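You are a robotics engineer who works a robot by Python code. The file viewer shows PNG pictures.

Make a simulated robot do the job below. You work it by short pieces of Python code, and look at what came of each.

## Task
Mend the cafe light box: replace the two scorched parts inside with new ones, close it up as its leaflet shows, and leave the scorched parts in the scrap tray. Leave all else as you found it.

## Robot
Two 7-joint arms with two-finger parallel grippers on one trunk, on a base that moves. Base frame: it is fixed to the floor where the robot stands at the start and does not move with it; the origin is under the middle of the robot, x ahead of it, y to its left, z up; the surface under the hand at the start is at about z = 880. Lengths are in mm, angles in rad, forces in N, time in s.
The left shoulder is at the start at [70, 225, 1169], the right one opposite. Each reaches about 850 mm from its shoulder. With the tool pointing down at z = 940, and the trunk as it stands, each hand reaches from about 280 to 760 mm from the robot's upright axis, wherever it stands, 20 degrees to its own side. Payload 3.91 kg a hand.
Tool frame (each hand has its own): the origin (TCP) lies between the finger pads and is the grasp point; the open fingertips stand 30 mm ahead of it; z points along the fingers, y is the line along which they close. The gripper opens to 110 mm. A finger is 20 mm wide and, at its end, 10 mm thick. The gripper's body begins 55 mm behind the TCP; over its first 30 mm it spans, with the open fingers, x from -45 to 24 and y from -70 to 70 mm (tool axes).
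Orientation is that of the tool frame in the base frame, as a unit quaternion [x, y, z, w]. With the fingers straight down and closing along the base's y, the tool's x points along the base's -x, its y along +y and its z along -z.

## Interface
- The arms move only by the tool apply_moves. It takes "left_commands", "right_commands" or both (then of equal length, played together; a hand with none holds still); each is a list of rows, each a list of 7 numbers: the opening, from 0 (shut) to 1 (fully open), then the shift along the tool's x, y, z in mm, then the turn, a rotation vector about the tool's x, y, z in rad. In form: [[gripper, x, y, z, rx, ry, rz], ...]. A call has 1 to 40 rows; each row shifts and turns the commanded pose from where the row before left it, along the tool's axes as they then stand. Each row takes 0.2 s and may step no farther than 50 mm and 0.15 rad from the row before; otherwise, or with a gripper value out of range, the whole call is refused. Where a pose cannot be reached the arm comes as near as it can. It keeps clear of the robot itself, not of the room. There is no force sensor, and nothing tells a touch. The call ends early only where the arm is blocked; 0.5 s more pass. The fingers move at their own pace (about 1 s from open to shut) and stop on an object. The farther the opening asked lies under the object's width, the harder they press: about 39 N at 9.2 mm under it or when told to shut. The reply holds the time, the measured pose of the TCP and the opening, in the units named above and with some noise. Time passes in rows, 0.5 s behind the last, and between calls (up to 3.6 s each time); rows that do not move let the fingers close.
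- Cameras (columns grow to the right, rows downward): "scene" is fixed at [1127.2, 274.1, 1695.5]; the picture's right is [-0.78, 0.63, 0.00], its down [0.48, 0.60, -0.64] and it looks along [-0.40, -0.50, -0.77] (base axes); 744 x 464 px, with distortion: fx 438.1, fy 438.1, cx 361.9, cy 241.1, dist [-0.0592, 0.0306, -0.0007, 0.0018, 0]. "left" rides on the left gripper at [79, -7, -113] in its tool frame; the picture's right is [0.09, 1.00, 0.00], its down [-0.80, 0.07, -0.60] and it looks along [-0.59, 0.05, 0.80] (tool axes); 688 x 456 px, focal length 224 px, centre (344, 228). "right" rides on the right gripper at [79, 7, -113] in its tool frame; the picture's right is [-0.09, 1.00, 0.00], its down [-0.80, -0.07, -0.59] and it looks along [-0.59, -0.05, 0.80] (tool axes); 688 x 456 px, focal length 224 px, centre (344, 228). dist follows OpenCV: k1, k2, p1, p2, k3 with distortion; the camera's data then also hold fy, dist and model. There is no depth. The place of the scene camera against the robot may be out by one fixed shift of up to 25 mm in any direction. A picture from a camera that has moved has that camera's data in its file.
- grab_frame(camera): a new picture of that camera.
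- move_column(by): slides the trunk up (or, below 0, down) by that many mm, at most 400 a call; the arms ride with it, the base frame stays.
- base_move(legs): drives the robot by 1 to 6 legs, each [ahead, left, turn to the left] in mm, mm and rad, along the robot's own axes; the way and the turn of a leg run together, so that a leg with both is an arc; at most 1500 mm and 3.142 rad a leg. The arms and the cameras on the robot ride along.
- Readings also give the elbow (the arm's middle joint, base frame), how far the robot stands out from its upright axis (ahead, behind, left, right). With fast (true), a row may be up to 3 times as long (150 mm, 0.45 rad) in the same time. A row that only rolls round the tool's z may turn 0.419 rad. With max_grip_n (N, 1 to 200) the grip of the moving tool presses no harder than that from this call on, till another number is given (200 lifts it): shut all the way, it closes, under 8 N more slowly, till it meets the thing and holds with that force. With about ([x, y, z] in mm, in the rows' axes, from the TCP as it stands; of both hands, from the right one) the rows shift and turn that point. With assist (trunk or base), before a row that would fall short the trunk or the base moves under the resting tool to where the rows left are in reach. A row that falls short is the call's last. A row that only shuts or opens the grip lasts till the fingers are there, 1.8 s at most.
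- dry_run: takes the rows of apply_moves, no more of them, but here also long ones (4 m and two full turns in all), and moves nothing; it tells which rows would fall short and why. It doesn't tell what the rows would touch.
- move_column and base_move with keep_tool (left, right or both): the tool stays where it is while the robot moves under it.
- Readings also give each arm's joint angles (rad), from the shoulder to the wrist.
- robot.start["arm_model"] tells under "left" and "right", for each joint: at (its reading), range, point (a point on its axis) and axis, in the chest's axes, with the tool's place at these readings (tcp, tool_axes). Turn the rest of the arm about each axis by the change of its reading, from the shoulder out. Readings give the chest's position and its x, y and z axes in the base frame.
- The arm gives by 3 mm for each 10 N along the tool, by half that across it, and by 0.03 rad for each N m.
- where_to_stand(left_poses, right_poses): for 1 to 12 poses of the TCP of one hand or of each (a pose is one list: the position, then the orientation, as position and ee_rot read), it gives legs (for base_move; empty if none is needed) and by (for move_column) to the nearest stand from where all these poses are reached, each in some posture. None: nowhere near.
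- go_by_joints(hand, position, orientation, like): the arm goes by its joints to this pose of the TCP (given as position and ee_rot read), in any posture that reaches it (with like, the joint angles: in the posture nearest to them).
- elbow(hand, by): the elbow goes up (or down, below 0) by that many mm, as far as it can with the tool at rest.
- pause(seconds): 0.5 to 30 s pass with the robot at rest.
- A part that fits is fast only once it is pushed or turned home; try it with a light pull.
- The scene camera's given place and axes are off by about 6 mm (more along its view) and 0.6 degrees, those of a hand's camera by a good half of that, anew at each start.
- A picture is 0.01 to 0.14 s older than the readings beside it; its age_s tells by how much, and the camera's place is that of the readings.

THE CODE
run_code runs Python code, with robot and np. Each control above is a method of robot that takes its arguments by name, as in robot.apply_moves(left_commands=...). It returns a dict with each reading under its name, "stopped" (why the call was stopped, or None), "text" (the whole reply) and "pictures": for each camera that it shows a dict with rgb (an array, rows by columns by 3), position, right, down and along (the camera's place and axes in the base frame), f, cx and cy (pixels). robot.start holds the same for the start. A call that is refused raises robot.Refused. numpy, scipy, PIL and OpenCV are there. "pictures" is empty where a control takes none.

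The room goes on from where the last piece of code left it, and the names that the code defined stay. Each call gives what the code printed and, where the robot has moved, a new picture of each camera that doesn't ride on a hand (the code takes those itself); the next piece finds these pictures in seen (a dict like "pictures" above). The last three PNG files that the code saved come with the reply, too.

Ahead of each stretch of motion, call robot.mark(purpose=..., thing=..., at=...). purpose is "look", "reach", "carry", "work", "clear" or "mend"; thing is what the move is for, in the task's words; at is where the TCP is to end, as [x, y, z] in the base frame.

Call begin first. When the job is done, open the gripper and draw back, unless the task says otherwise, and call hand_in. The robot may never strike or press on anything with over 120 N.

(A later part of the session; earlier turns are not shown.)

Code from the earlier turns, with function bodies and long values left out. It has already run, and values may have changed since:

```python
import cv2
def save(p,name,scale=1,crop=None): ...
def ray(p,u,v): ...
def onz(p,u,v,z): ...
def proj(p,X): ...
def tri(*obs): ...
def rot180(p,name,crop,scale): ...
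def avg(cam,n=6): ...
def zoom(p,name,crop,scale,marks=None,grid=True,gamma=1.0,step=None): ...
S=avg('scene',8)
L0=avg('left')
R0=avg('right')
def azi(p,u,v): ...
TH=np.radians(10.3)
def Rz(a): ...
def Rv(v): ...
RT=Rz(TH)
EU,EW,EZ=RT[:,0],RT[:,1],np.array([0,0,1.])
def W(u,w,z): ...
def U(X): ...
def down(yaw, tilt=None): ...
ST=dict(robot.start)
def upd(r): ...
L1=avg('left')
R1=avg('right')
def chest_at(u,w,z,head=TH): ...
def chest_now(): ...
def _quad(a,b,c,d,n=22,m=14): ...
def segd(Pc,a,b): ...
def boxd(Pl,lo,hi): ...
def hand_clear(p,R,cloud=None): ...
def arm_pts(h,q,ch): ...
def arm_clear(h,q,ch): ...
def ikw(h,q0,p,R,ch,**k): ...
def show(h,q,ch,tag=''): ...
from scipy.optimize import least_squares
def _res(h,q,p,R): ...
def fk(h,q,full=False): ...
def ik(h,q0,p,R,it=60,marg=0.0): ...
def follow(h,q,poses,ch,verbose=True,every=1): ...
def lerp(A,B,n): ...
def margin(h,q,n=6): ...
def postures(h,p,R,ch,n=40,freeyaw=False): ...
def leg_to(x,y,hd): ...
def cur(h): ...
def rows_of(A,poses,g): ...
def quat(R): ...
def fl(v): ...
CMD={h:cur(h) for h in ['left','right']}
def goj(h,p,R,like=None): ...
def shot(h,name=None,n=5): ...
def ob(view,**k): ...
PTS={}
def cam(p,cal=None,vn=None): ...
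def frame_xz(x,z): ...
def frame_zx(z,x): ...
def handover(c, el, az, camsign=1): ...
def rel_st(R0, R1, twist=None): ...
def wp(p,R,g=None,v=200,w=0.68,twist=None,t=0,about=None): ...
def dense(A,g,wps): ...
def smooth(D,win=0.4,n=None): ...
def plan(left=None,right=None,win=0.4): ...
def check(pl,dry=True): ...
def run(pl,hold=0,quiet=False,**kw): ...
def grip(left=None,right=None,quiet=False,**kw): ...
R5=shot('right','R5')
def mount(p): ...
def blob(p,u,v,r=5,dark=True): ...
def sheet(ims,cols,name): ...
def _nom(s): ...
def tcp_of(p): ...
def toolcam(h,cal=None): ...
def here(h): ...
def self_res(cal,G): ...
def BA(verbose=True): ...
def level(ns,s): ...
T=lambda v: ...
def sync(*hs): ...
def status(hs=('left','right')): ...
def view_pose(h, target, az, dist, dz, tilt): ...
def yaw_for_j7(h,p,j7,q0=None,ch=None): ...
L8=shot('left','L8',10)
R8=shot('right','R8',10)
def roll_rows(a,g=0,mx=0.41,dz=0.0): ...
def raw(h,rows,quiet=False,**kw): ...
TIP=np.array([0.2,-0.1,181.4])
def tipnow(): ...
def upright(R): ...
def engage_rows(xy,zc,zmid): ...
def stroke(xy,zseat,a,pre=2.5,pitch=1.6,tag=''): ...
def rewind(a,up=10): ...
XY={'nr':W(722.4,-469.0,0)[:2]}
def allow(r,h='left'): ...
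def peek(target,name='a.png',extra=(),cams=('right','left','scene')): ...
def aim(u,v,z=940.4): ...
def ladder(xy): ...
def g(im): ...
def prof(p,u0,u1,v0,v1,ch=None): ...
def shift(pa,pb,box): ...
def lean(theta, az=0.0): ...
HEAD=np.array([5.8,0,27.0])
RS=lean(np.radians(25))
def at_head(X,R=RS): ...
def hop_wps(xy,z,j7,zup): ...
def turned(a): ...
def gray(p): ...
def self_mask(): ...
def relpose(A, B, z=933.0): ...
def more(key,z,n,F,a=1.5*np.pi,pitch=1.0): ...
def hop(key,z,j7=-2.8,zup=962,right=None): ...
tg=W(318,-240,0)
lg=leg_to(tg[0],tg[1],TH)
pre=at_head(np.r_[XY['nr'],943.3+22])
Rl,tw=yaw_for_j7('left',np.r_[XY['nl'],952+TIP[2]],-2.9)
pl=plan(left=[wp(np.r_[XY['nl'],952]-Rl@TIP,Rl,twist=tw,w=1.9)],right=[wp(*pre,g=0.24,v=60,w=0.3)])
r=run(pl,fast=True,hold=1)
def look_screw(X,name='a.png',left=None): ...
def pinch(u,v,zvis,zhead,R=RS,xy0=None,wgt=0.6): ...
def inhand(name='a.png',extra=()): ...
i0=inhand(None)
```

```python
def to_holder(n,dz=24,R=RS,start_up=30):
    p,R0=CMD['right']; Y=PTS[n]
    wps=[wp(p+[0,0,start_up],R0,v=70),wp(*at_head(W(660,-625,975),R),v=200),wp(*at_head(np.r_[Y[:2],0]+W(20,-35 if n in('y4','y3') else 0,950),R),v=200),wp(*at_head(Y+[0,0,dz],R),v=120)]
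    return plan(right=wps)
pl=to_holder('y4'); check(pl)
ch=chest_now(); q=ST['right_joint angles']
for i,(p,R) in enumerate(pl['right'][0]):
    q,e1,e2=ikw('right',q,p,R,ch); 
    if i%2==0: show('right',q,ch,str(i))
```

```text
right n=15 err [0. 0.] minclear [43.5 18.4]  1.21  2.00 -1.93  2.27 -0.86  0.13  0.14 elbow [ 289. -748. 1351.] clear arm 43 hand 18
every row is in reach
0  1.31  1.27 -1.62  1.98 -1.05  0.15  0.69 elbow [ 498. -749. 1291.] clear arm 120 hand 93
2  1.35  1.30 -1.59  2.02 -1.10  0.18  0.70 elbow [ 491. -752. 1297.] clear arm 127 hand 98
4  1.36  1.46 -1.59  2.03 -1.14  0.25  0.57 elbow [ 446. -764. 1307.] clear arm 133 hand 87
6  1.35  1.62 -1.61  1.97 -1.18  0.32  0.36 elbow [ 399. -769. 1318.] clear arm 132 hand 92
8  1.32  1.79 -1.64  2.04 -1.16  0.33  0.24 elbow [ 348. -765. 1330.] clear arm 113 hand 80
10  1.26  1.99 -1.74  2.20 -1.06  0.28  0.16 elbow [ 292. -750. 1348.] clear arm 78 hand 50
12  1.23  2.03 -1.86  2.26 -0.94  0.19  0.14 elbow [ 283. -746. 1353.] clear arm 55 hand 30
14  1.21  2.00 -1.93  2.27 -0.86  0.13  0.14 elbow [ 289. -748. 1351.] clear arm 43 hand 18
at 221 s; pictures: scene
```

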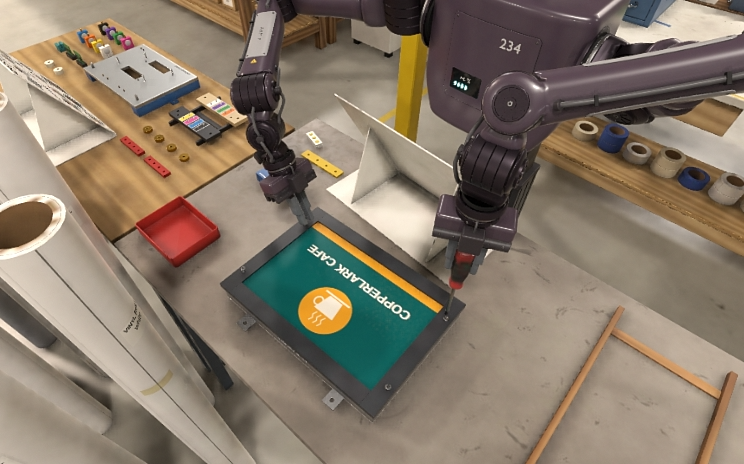

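```python
cS=cam(S)
tl=tri((cS,492,192),(cam(R0),575,304.5),(cam(R1),498,224.5),(cam(L1),276.5,205.5)); print('top left',U(tl[0]),tl[1])
print('top right',U(onz(cS,334.5,94,tl[0][2])))
print('bot',U(onz(cam(R0),239,153,884)),U(onz(cam(R0),485,110,884)),U(tri((cS,502,240),(cam(R0),485,110),(cam(L0),277,75))[0]))
g1=tri((cS,369.5,128.5),(cam(R8),614.5,332)); g2=tri((cS,352,203.5),(cam(R8),512.5,104.5)); print('gusset R',U(g1[0]),g1[1],U(g2[0]),g2[1])
g3=tri((cS,458,184),(cam(R5),456,186.5)); g4=tri((cS,427,261.5),(cam(R5),423,72),(cam(L8),553.5,41)); print('gusset L',U(g3[0]),g3[1],U(g4[0]),g4[1])
```

```text
top left [ 575.8 -128.1 1144.7] [2.2, 0.9, 1.8, 0.7]
top right [ 535.2 -540.9 1144.7]
bot [ 385.1 -532.5  884. ] [ 427.4 -110.8  884. ] [ 426.  -114.3  887.6]
gusset R [ 514.2 -457.9 1086. ] [2.9, 2.9] [ 570.6 -461.4  884.1] [0.2, 0.2]
gusset L [ 535.5 -209.6 1085.7] [1.1, 1.1] [ 594.9 -214.2  885.1] [1.7, 2.2, 3.3]
at 221 s; pictures: none, as the robot has not moved
```

```python
STAND=np.vstack([_quad([427,-112,885],[385,-532,885],[535,-542,1146],[576,-128,1146],44,30),
  _quad([535,-210,1087],[535,-210,1087],[596,-214,885],[418,-200,885],10,20),_quad([512,-458,1087],[512,-458,1087],[571,-461,885],[393,-450,885],10,20)])@RT.T
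pl=to_holder('y4',dz=22); check(pl); run(pl)
def look_hole(X,name='a.png'):
    R=shot('right',None,8); m=proj(cam(R),X)
    zoom(R,name,(304,140,384,215),13,[m,proj(toolcam('right'),HEAD)],step=5,gamma=0.8); print('pred',m); return R
Rh=look_hole(PTS['y4']); save(Rh,'b.png',2)
```

```text
right n=15 err [0. 0.] minclear [54.9 28.3]  1.21  2.00 -1.94  2.27 -0.86  0.13  0.13 elbow [ 291. -749. 1350.] clear arm 55 hand 28
every row is in reach
right at [ 511.5 -580.9  935.5] off [-0.1  1.3  0.2] rot [ 0.5  4.5 -0.5] read [-0.5  0.7 -0.9] gap 9.5 q 1.20 1.99 -1.92 2.28 -0.86 0.13 0.15 clear [53. 26.]
pred [342.4 170.5]
at 225 s; pictures: scene, a.png, b.png
```

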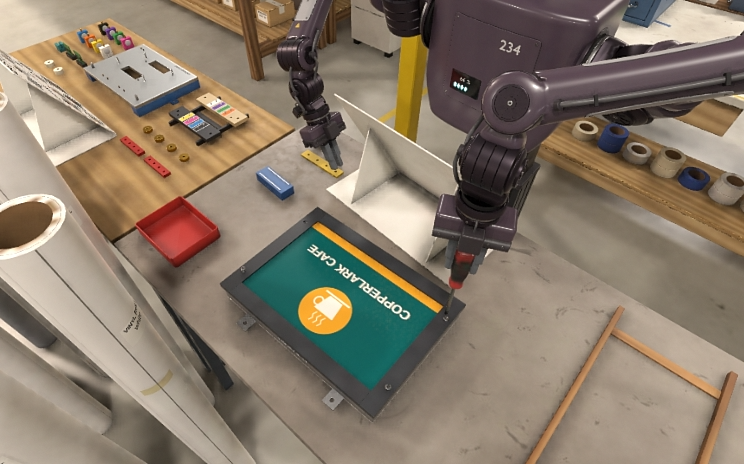

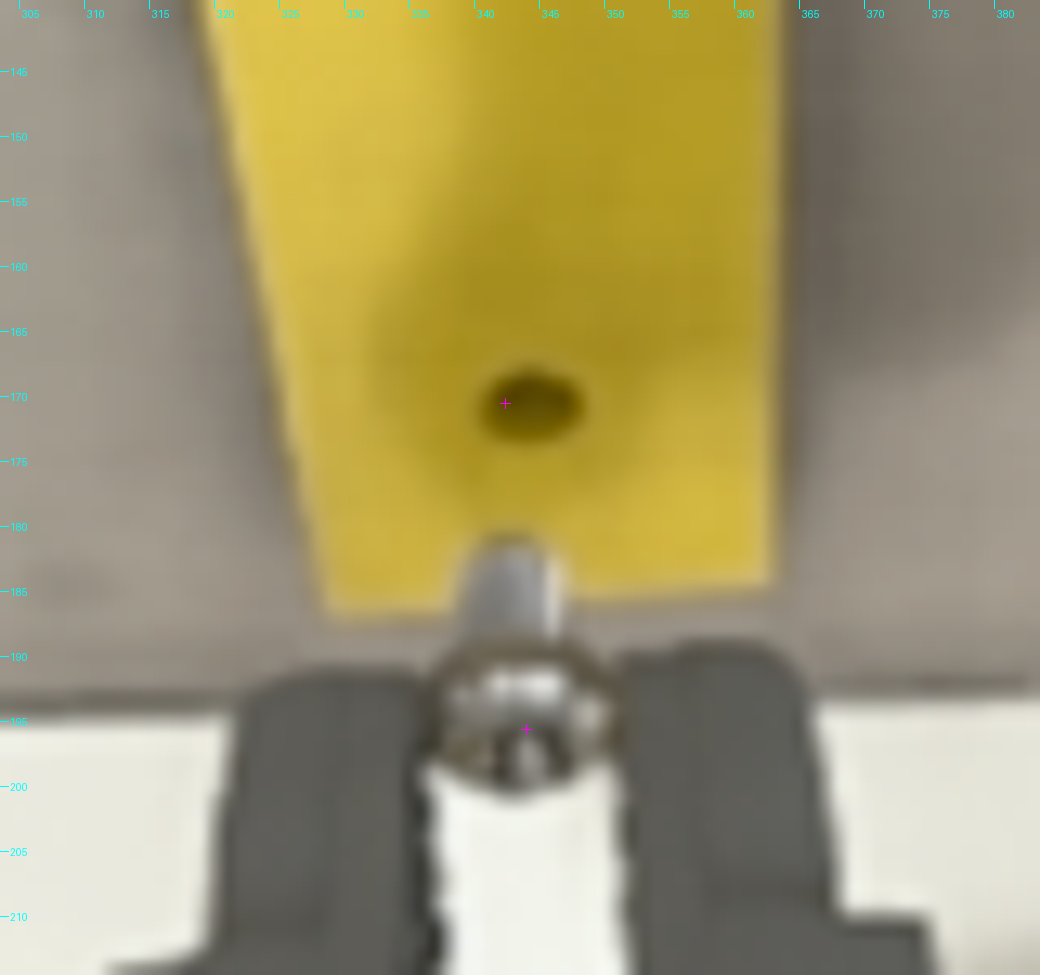

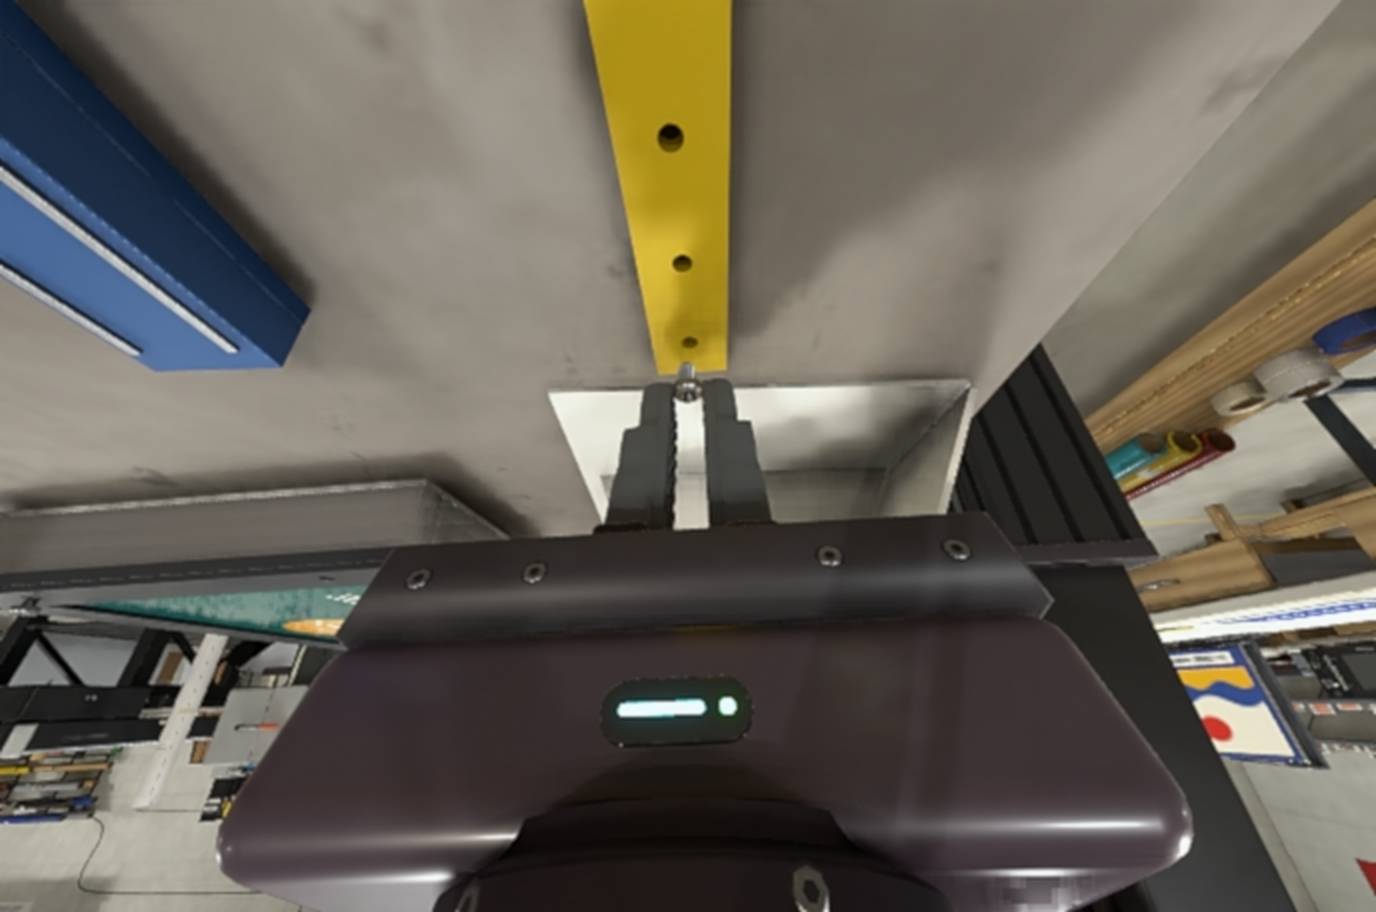

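```python
def dark_centre(p,u,v,r=9):
    a=p['rgb'][int(v)-r:int(v)+r+1,int(u)-r:int(u)+r+1].astype(np.float32); g=cv2.resize(a[...,0]+a[...,1],None,fx=8,fy=8,interpolation=cv2.INTER_CUBIC)
    bg=np.median(np.r_[g[0],g[-1],g[:,0],g[:,-1]]); m=(g<bg-0.3*(bg-g.min())).astype(np.uint8)
    n,lab,st,c=cv2.connectedComponentsWithStats(m); k=lab[np.unravel_index(g.argmin(),g.shape)]
    return (c[k]+0.5)/8-0.5+[int(u)-r,int(v)-r],st[k,2:4]/8
def localize(p,obs,sp=1.0,sr=0.0025):
    sc=np.array([1,1,1,1e-3,1e-3,1e-3]); X=np.array([o[0] for o in obs]); uv=np.array([o[1] for o in obs])
    s=least_squares(lambda x:np.r_[((proj(cam(p,None,x*sc),X)-uv)/0.25).ravel(),x[:3]/sp,x[3:]*1e-3/sr],np.zeros(6))
    print('loc',s.x,'res',np.abs(s.fun[:-6]).max().round(1)*0.25)
    c=cam(p,None,s.x*sc); p0,R0=tcp_of(p); c0=cam(p)
    B=lambda c:np.array([c['right'],c['down'],c['along']]).T
    D=B(c)@B(c0).T
    return c,(c['position']+D@(p0-c0['position']),D@R0)
hs={n:dark_centre(Rh,*proj(cam(Rh),PTS[n])+[2,0],r=11 if n=='y2' else 9) for n in ['y2','y3','y4']}; print(hs)
cl,pose=localize(Rh,[(PTS[n],hs[n][0]) for n in hs]); print(U(pose[0]),U(tcp_of(Rh)[0]))
def shank_in_tool(head_uv,end_uv,R,L=11.2):
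    tc=toolcam('right'); o,d=ray(tc,*head_uv); Xh=o+d*np.linalg.norm(HEAD-o); e0=Xh+R.T@(-EZ)*L
    o,d=ray(tc,*end_uv); e=o+d*((e0-o)@d); print('head',Xh,'end',e,'lean of the screw',U(R@(e-e0))); return e
E=shank_in_tool((343.3,195.0),(342.3,183.3),pose[1]); print('end at',U(pose[0]+pose[1]@E),'hole',U(PTS['y4']))
```

```text
{'y2': (array([334.8,  68.4]), array([13.1, 14.2])), 'y3': (array([340.9, 131.3]), array([10.2,  8.8])), 'y4': (array([344.3, 170.7]), array([8.8, 6.5]))}
loc [-0.9 -0.4  0.5  0.  -2.9  0.8] res 0.25
[ 512.8 -580.8  934.9] [ 511.5 -580.9  935.5]
head [ 6.2 -0.5 27.2] end [10.5 -0.8 37.1] lean of the screw [0.3 0.3 0.4]
end at [ 513.5 -574.6  896.8] hole [ 511.5 -576.1  886.4]
at 225 s; pictures: none, as the robot has not moved
```

```python
def shift_right(d,v=25,g=None,quiet=True,**kw):
    p,R=CMD['right']; return run(plan(right=[wp(p+np.array(d),R,v=v,g=g)]),quiet=quiet,**kw)
def holder_state(n,E,name='a.png',ns=None):
    Rh=shot('right',None,8); c=cam(Rh); obs=[]
    for k in ns or ['y1','y2','y3','y4']:
        m=proj(c,PTS[k])
        if 14<m[1]<176 and k not in FULL: obs.append((PTS[k],dark_centre(Rh,*m,r=12 if m[1]<100 else 8)[0]))
    cl,pose=localize(Rh,obs); e=pose[0]+pose[1]@E; print('end - hole',U(e-PTS[n]).round(2).tolist(),len(obs))
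    zoom(Rh,name,(314,160,374,210),14,[proj(cl,PTS[n]),proj(toolcam('right'),E)],step=5,gamma=0.8); return e-PTS[n]
FULL=set()
d=PTS['y4']+[0,0,2]-(pose[0]+pose[1]@E); shift_right(d)
e=holder_state('y4',E)
```

```text
loc [-2.  -1.3 -0.3  1.4 -1.4 -0.8] res 0.1
end - hole [-0.03, -0.57, 1.43] 2
at 226 s; pictures: scene, a.png
```

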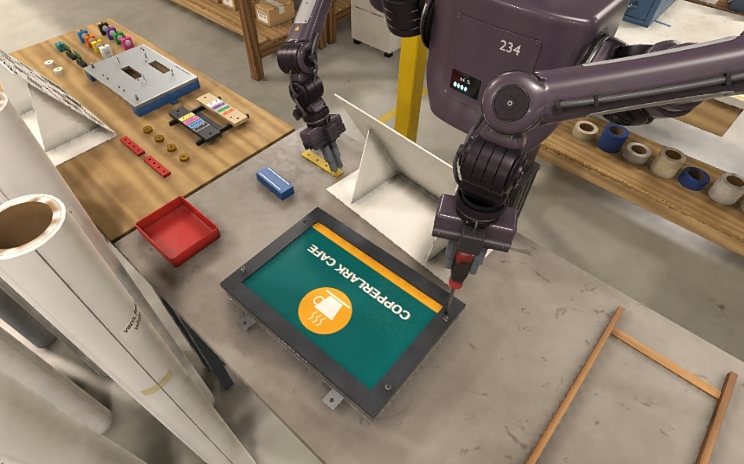

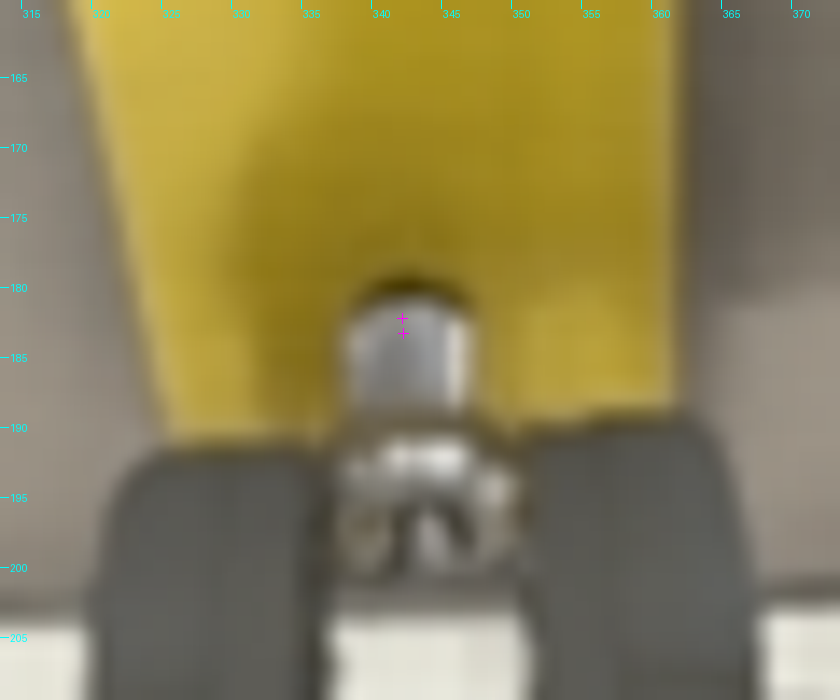

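```python
shift_right(W(-0.1,0.4,-5.5),v=10,quiet=False)
e=holder_state('y4',E)
```

```text
right at [ 510.4 -581.8  925.5] off [0.9 1.5 4.1] rot [ 0.7  6.5 -0.2] read [ 0.2 -0.3 -2.4] gap 9.5 q 1.19 1.96 -1.94 2.24 -0.83 0.13 0.14 clear [57. 29.]
loc [-0.6 -1.7  0.3  1.6 -1.9  0.6] res 0.3
end - hole [0.15, -0.34, -0.83] 2
at 227 s; pictures: scene, a.png
```

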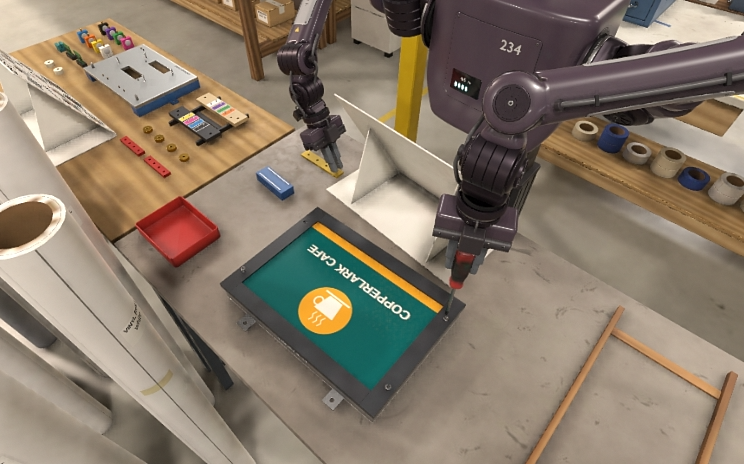

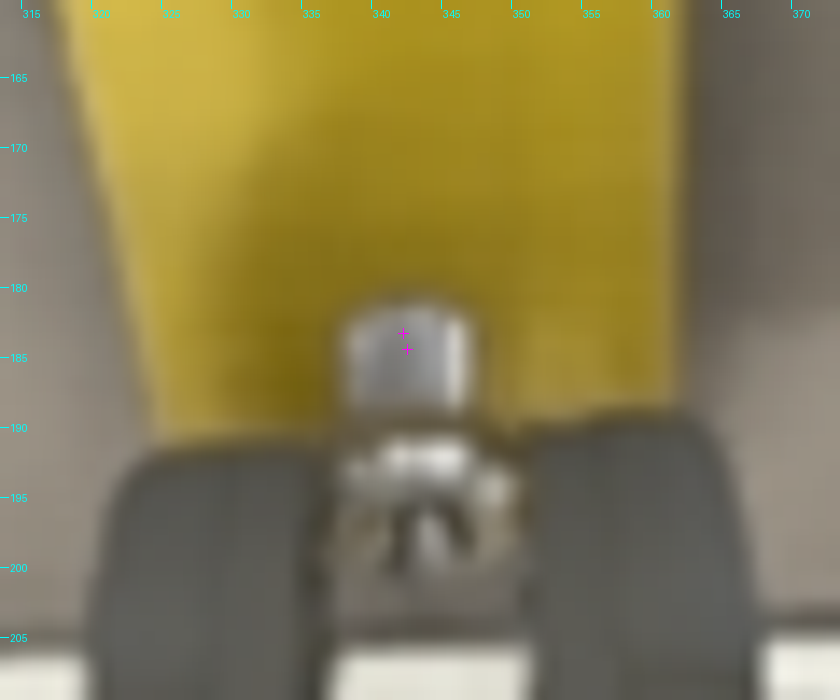

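```python
p,R=CMD['right']
run(plan(right=[wp(p+[0,0,2.6],R,v=10),wp(p+W(-0.1,1.2,2.6),R,v=4),wp(p+W(-0.1,1.2,0.3),R,v=8)],win=0.1))
e=holder_state('y4',E)
```

```text
right at [ 509.1 -580.2  922.6] off [-0.4  1.8  0.9] rot [-0.9  6.9 -0.9] read [ 1.3 -0.9 -1.3] gap 9.5 q 1.18 1.96 -1.95 2.25 -0.82 0.12 0.14 clear [56. 27.]
loc [-1.4 -1.  -0.1  1.  -1.6 -0.2] res 0.15
end - hole [-0.34, 1.17, -2.91] 2
at 228 s; pictures: scene, a.png
```

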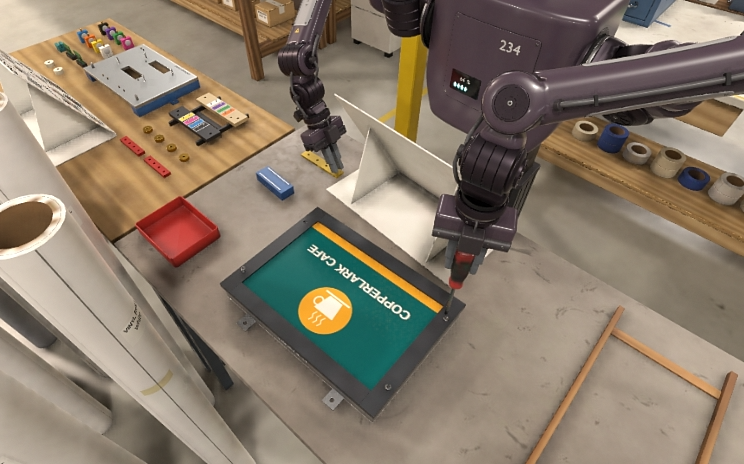

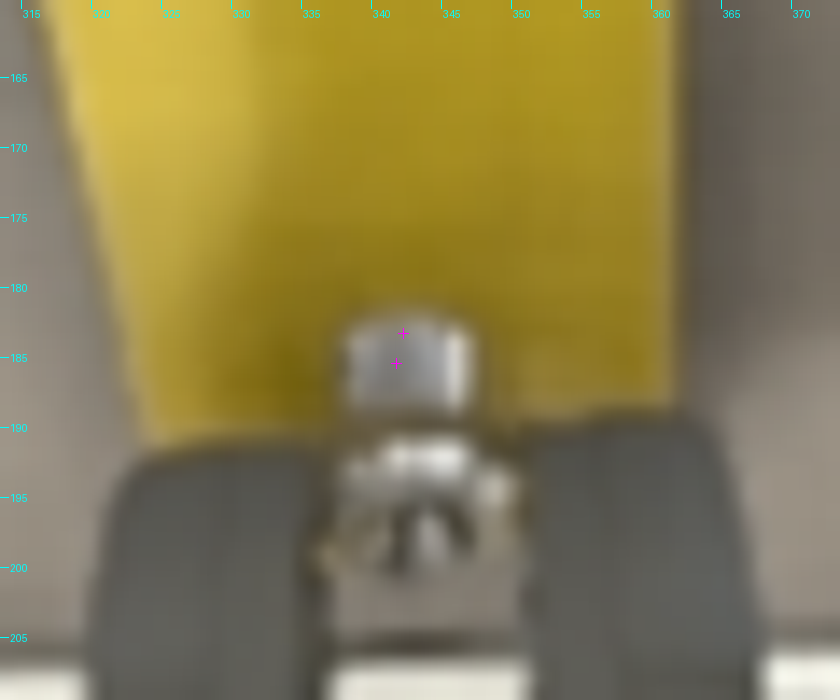

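```python
shift_right(W(0,0,-3),v=10,quiet=False)
e=holder_state('y4',E)
```

```text
right at [ 510.7 -581.1  920.5] off [1.3 1.  1.8] rot [ 0.7  4.7 -1.3] read [-0.5  0.7 -1.1] gap 9.5 q 1.18 1.95 -1.96 2.24 -0.81 0.12 0.14 clear [57. 28.]
loc [-0.6 -1.1  0.6  1.1 -1.9  0.5] res 0.275
end - hole [0.66, 0.95, -5.41] 2
at 229 s; pictures: scene, a.png
```

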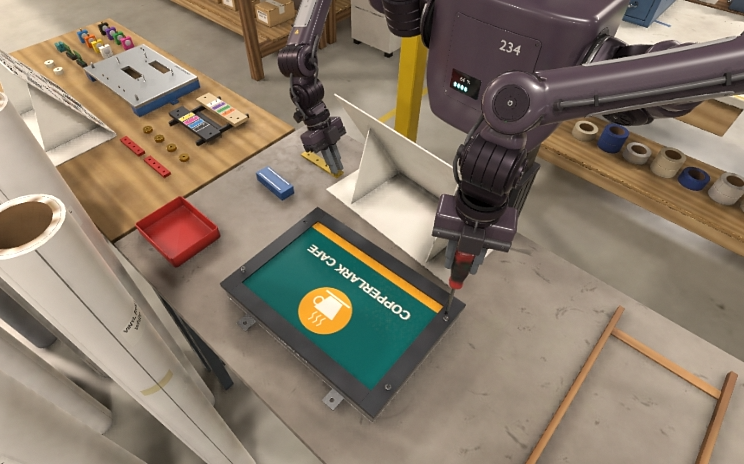

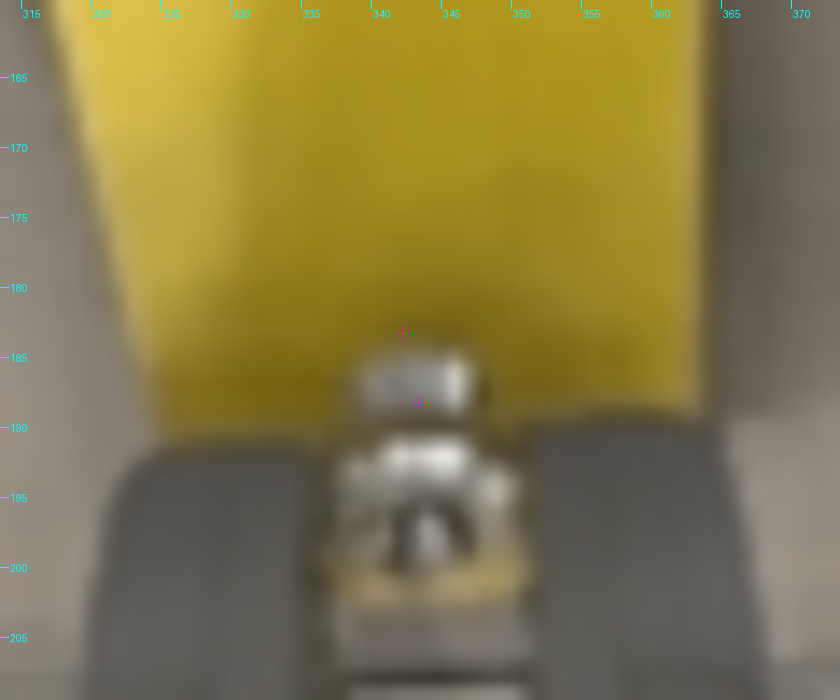

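```python
def from_holder(n,target,g=0.24):
    p,R=CMD['right']; Y=PTS[n]
    return [wp(p+[0,0,0.7],R,g=g,t=0.7),wp(p+[0,0,22],R,v=70),wp(*at_head(np.r_[Y[:2],0]+W(20,-35 if n in('y4','y3') else 0,950),R),v=160),wp(*at_head(W(660,-625,980),R),v=220)]+target
robot.mark(purpose='reach',thing='far right screw',at=fl(at_head(np.r_[XY['fr'],943.3])[0]))
pl=plan(right=from_holder('y4',[wp(*at_head(np.r_[XY['fr'],975]+W(-20,-15,0)),v=220),wp(*at_head(np.r_[XY['fr'],965]),v=80)])); check(pl); run(pl); FULL.add('y4')
Rv_=look_screw(np.r_[XY['fr'],944.3])
Sx=shot('scene',None,8); zoom(Sx,'b.png',(295,140,355,185),16)
```

```text
right n=20 err [0. 0.] minclear [55.7 28.5]  1.41  0.74 -1.56  1.15 -1.26  0.33  0.42 elbow [ 624. -656. 1279.] clear arm 93 hand 271
every row is in reach
right at [ 902.5 -472.2  989.3] off [ 1.5  0.6 -2.6] rot [-2.6  4.8  0. ] read [-0.1 -0.4  0.2] gap 26.4 q 1.41 0.74 -1.58 1.15 -1.24 0.34 0.43 clear [ 97. 274.]
right pred [344.7 175.3]
at 234 s; pictures: scene, a.png, b.png
```

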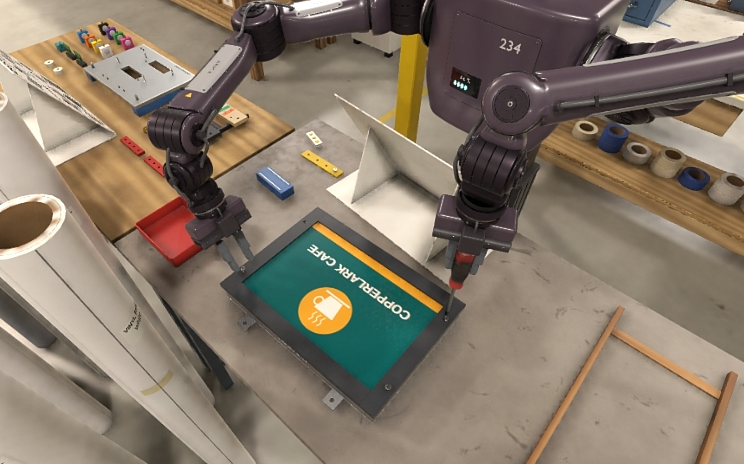

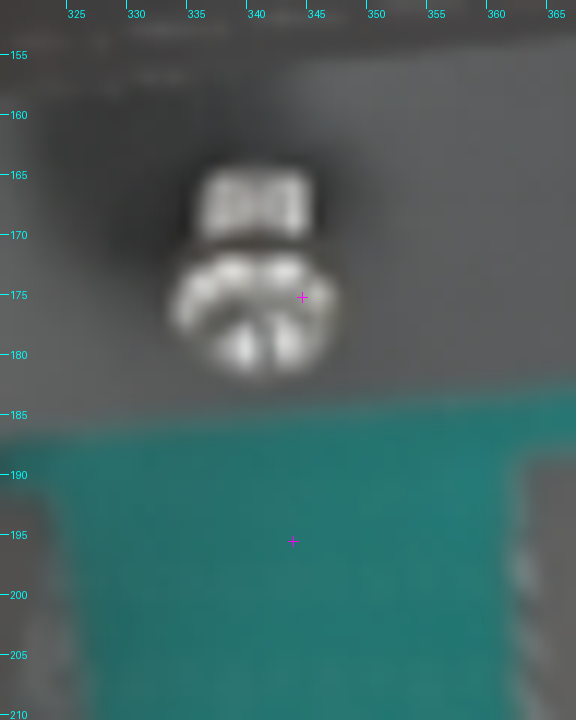

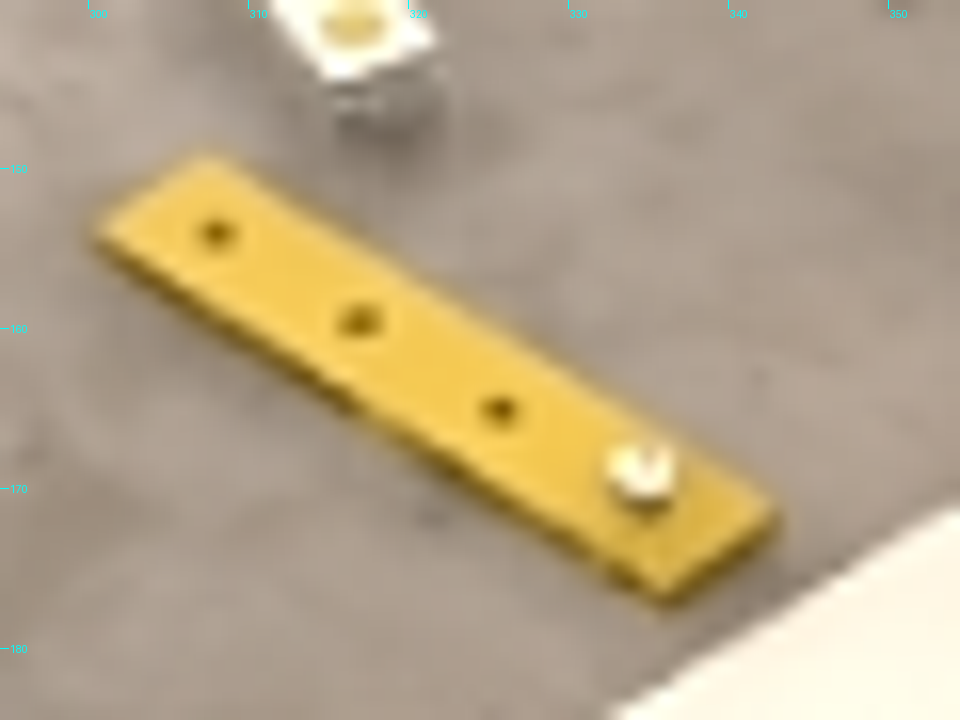

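```python
def pull_test():
    a=shot('right',None,3); run(plan(right=[wp(CMD['right'][0]+[0,0,4],CMD['right'][1],v=14)]),quiet=True); b=shot('right',None,3)
    dz=tcp_of(b)[0][2]-tcp_of(a)[0][2]
    m=np.zeros((456,688),np.uint8); m[20:175,200:490]=255
    cc,M=cv2.findTransformECC(gray(a),gray(b),np.eye(2,3,dtype=np.float32),cv2.MOTION_TRANSLATION,(3,60,1e-5),m,1)
    print('pull: dz %.1f, picture shift %.1f px'%(dz,M[1,2])); return dz>1.6 and M[1,2]<-1.0
pinch(340.8,176.6,944.3,943.3)
robot.mark(purpose='carry',thing='far right screw to the screw holder',at=fl(at_head(PTS['y3']+[0,0,6])[0]))
if pull_test():
    pl=to_holder('y3',dz=21); check(pl); run(pl); Rh=look_hole(PTS['y3'])
else: inhand()
```

```text
seen at [ 904.  -465.6  944.3]
right at [ 902.5 -472.3  972. ] off [-1.5 -0.5  1.8] rot [ 5.6 -0.2 -0.7] read [-0.1 -0.3 -0.2] gap 9.4 q 1.38 0.73 -1.59 1.12 -1.20 0.34 0.41 clear [ 92. 270.]
Traceback (most recent call last):
  File "code78", line 10, in <module>
    if pull_test():
       ~~~~~~~~~^^
  File "code78", line 6, in pull_test
    cc,M=cv2.findTransformECC(gray(a),gray(b),np.eye(2,3,dtype=np.float32),cv2.MOTION_TRANSLATION,(3,60,1e-5),m,1)
         ~~~~~~~~~~~~~~~~~~~~^^^^^^^^^^^^^^^^^^^^^^^^^^^^^^^^^^^^^^^^^^^^^^^^^^^^^^^^^^^^^^^^^^^^^^^^^^^^^^^^^^^^^
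cv2.error: OpenCV(4.12.0) /io/opencv/modules/video/src/ecc.cpp:589: error: (-7:Iterations do not converge) The algorithm stopped before its convergence. The correlation is going to be minimized. Images may be uncorrelated or non-overlapped in function 'findTransformECC'
at 238 s; pictures: scene
```

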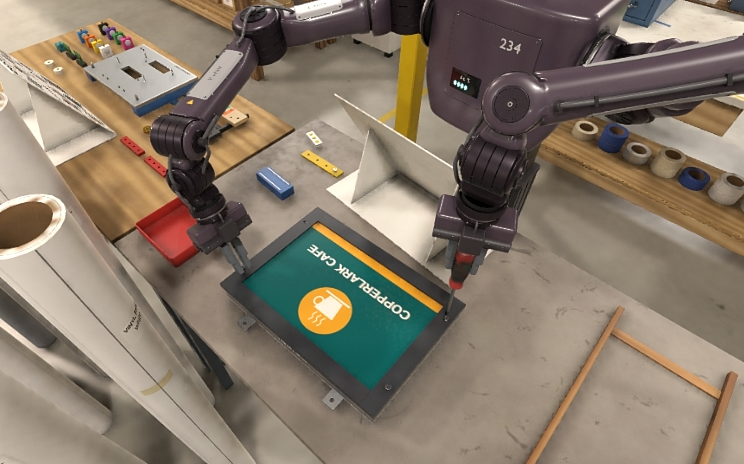

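```python
status(('right',)); inhand();
def pull_test():
    z0=here('right')[0][2]+cur('right')[0][2]; run(plan(right=[wp(CMD['right'][0]+[0,0,4],CMD['right'][1],v=14)]),quiet=True)
    dz=(here('right')[0][2]+cur('right')[0][2]-z0)/2; print('pull: dz %.1f'%dz); return dz>2.0
```

```text
right at [ 902.7 -471.5  975. ] off [-1.3  0.3  0.8] rot [ 4.4 -4.6 -2. ] read [ 0.4 -2.   0.7] gap 9.4 q 1.38 0.73 -1.58 1.12 -1.21 0.34 0.41 clear [ 93. 272.]
at 238 s; pictures: a.png
```

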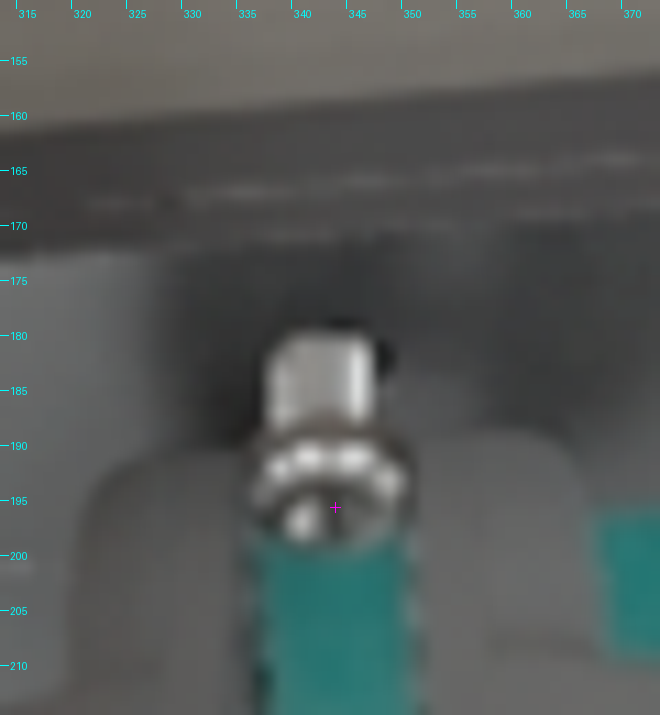

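```python
pl=to_holder('y3',dz=20); check(pl); run(pl); Rh=look_hole(PTS['y3'])
```

```text
right n=18 err [0. 0.] minclear [89.2 63. ]  1.16  2.01 -1.89  2.18 -0.86  0.21  0.05 elbow [ 291. -746. 1360.] clear arm 89 hand 63
every row is in reach
right at [ 510.  -618.4  934.6] off [-1.  -1.4  1.3] rot [ 1.1  0.4 -3.6] read [ 1.4 -0.  -0.5] gap 9.4 q 1.22 2.01 -1.93 2.17 -0.90 0.21 0.05 clear [90. 63.]
pred [341.8 174. ]
at 242 s; pictures: scene, a.png
```

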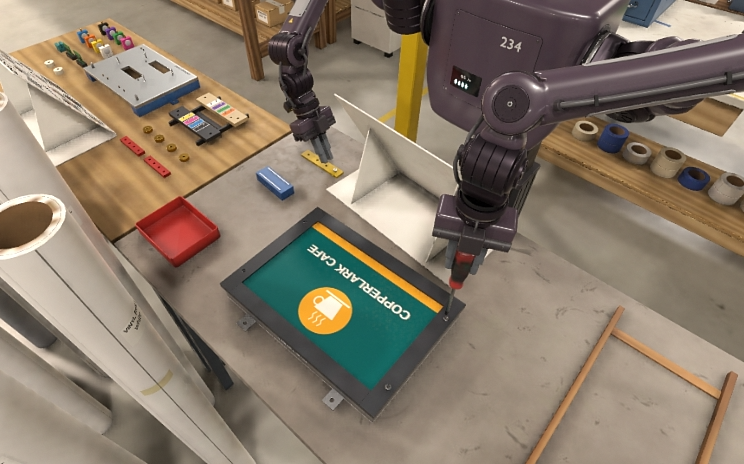

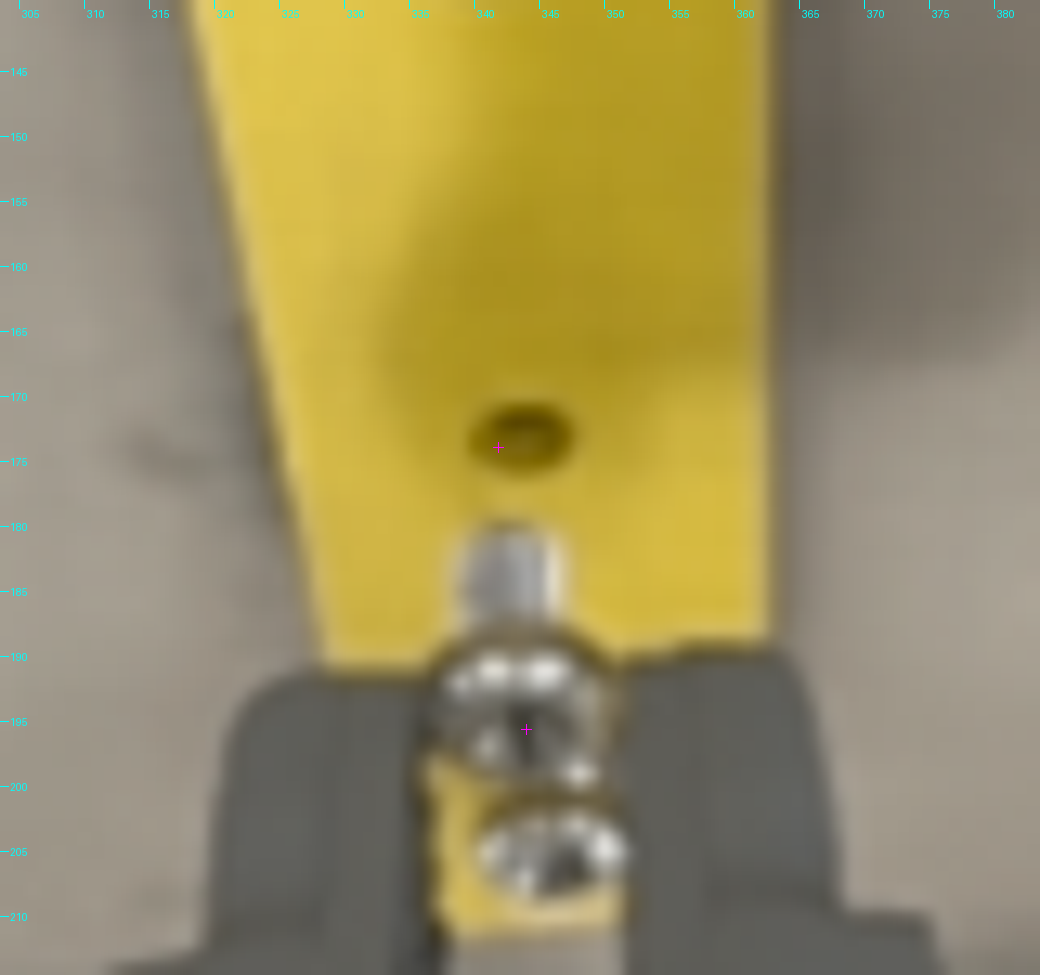

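```python
def approach_hole(n,head_uv,end_uv,dr=0.0,depth=2.3):
    global E
    Rh=shot('right',None,8); c=cam(Rh); obs=[]
    for k in ['y1','y2','y3','y4']:
        m=proj(c,PTS[k])
        if 14<m[1]<177 and k not in FULL: obs.append((PTS[k],dark_centre(Rh,*(m+[1,0]),r=12 if m[1]<100 else 6)[0]))
    print([o[1] for o in obs]); cl,pose=localize(Rh,obs)
    E=shank_in_tool(head_uv,end_uv,pose[1]); o,d=ray(toolcam('right'),*end_uv); E=E+d*dr
    e=pose[0]+pose[1]@E-PTS[n]; print('end - hole',U(e)); p,R=CMD['right']
    run(plan(right=[wp(p-e+[0,0,3],R,v=20),wp(p-e+[0,0,-depth],R,v=8)],win=0.2))
approach_hole('y3',(343.3,193.9),(342.4,182.2),dr=-0.5)
e=holder_state('y3',E)
```

```text
[array([334. ,  74.4]), array([340.1, 135. ]), array([343.8, 173.1])]
loc [-1.3  0.6 -0.5 -0.8 -0.8 -0.6] res 0.075
head [ 6.9 -0.4 27.6] end [11.2 -0.7 37.5] lean of the screw [0.3 0.3 0.4]
end - hole [ 1.2 -2.4 10.6]
right at [ 508.8 -613.9  926.6] off [-1.   0.8  6.2] rot [ 4.7  0.9 -1.6] read [ 0.4 -0.8 -0.6] gap 9.4 q 1.22 2.00 -1.95 2.16 -0.87 0.20 0.05 clear [88. 61.]
loc [-0.6 -0.7 -0.7  0.5 -1.1  0.2] res 0.125
end - hole [-0.91, 1.5, 1.51] 2
at 244 s; pictures: scene, a.png
```

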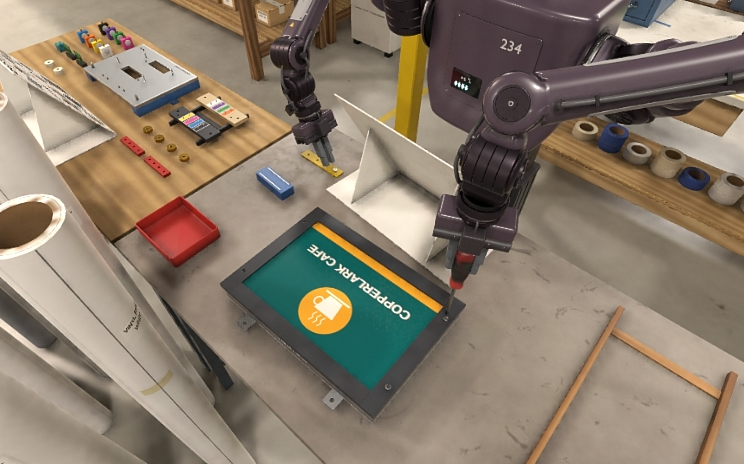

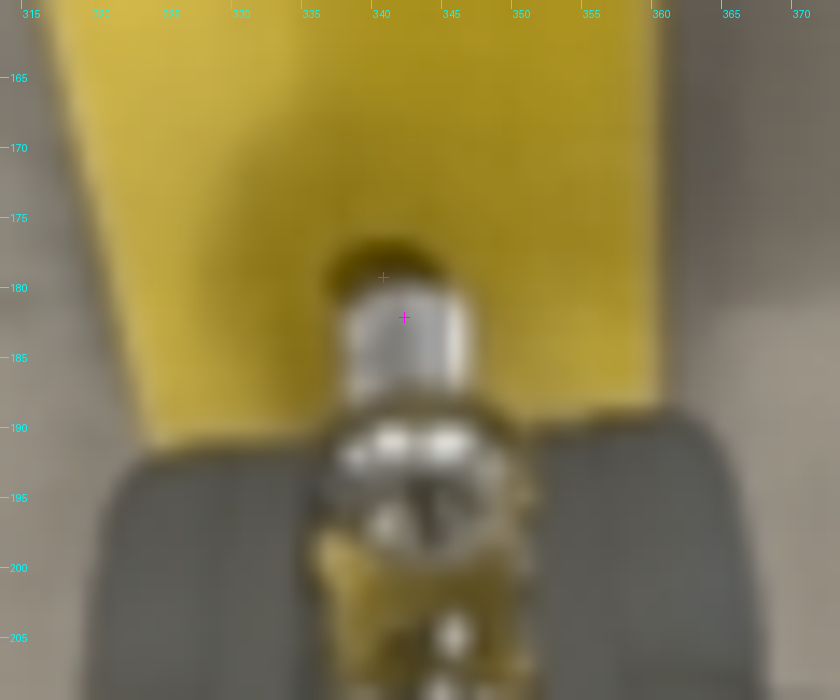

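```python
def fix_hole(e,pre,down=3.5):
    # in touch with the strip: the end lies where its ray meets the strip
    global E
    o,_=ray(toolcam('right'),344,195); R=CMD['right'][1]; d=(E-toolcam('right')['position']); d/=np.linalg.norm(d); dw=R@d
    k=-e[2]/dw[2]; E=E+d*k; e=e+dw*k; print('true offset',U(e))
    p,R=CMD['right']; up=np.array([0,0,pre-0.6])
    run(plan(right=[wp(p+up,R,v=12),wp(p+up-e,R,v=6,t=0.4),wp(p+[0,0,pre-down]-e,R,v=8)],win=0.1))
fix_hole(e,3.8)
e=holder_state('y3',E)
```

```text
true offset [-0.8  3.3  0. ]
right at [ 510.6 -616.7  923.7] off [0.  1.2 2.9] rot [ 4.1 -0.4 -3.4] read [-0.4 -1.5 -4.1] gap 9.4 q 1.21 1.99 -1.96 2.15 -0.85 0.20 0.04 clear [91. 63.]
loc [-0.2 -1.8 -0.8  1.6 -0.8  0.3] res 0.125
end - hole [0.61, -0.29, -4.07] 2
at 245 s; pictures: scene, a.png
```

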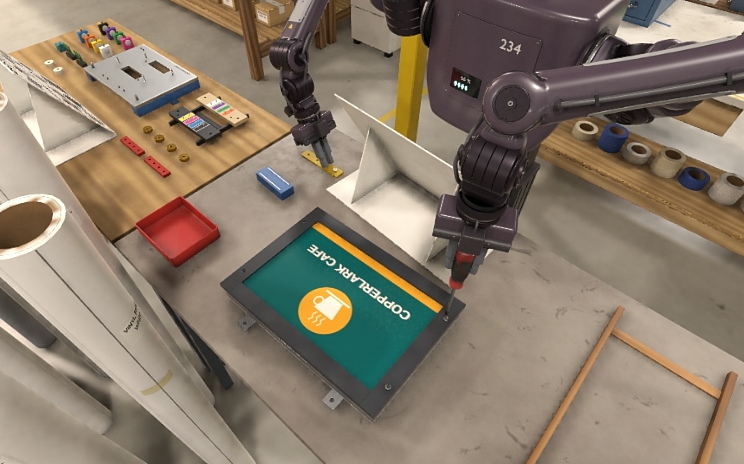

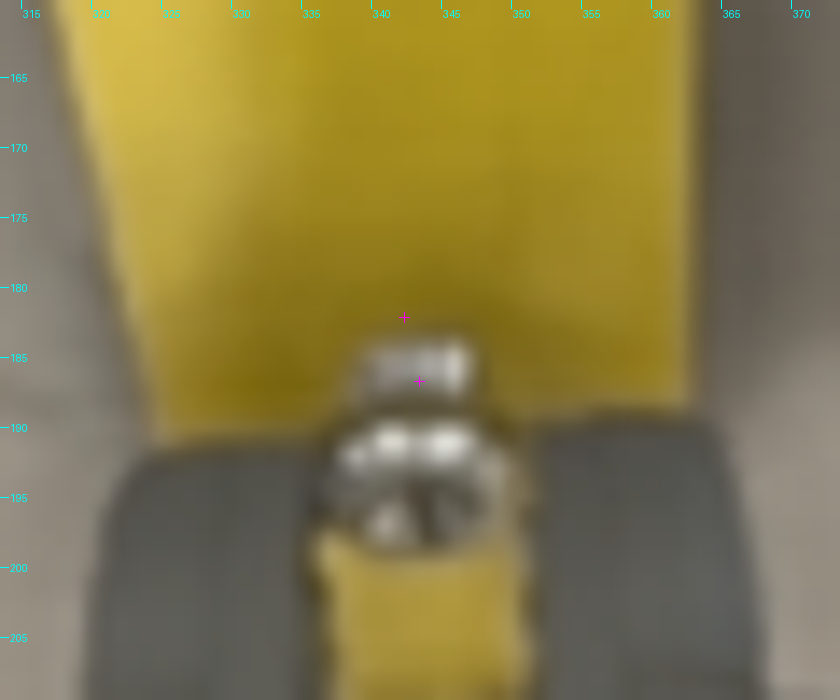

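```python
robot.mark(purpose='clear',thing='far right screw',at=fl(at_head(W(660,-625,980))[0]))
pl=plan(right=from_holder('y3',[])); check(pl); run(pl); FULL.add('y3')
L=shot('left',None,8); m=proj(cam(L),np.r_[XY['nl'],940.4]); Sx=shot('scene',None,8)
sheet([zoom(L,None,(325,120,361,156),20,[m],step=5),zoom(Sx,None,(295,140,355,185),16)],2,'a.png'); print(m,U(tipnow()))
```

```text
right n=12 err [0. 0.] minclear [90.6 64.1]  1.33  1.68 -1.57  1.93 -1.23  0.36  0.25 elbow [ 380. -767. 1321.] clear arm 145 hand 106
every row is in reach
right at [ 658.9 -629.9 1010.2] off [-1.1  1.3  3.3] rot [-0.7 -2.5 -2.1] read [-0.2 -0.4 -1.8] gap 26.6 q 1.42 1.68 -1.67 1.93 -1.22 0.35 0.26 clear [145. 105.]
[344.6 138.6] [716.2 -90.2 952.8]
at 249 s; pictures: scene, a.png
```

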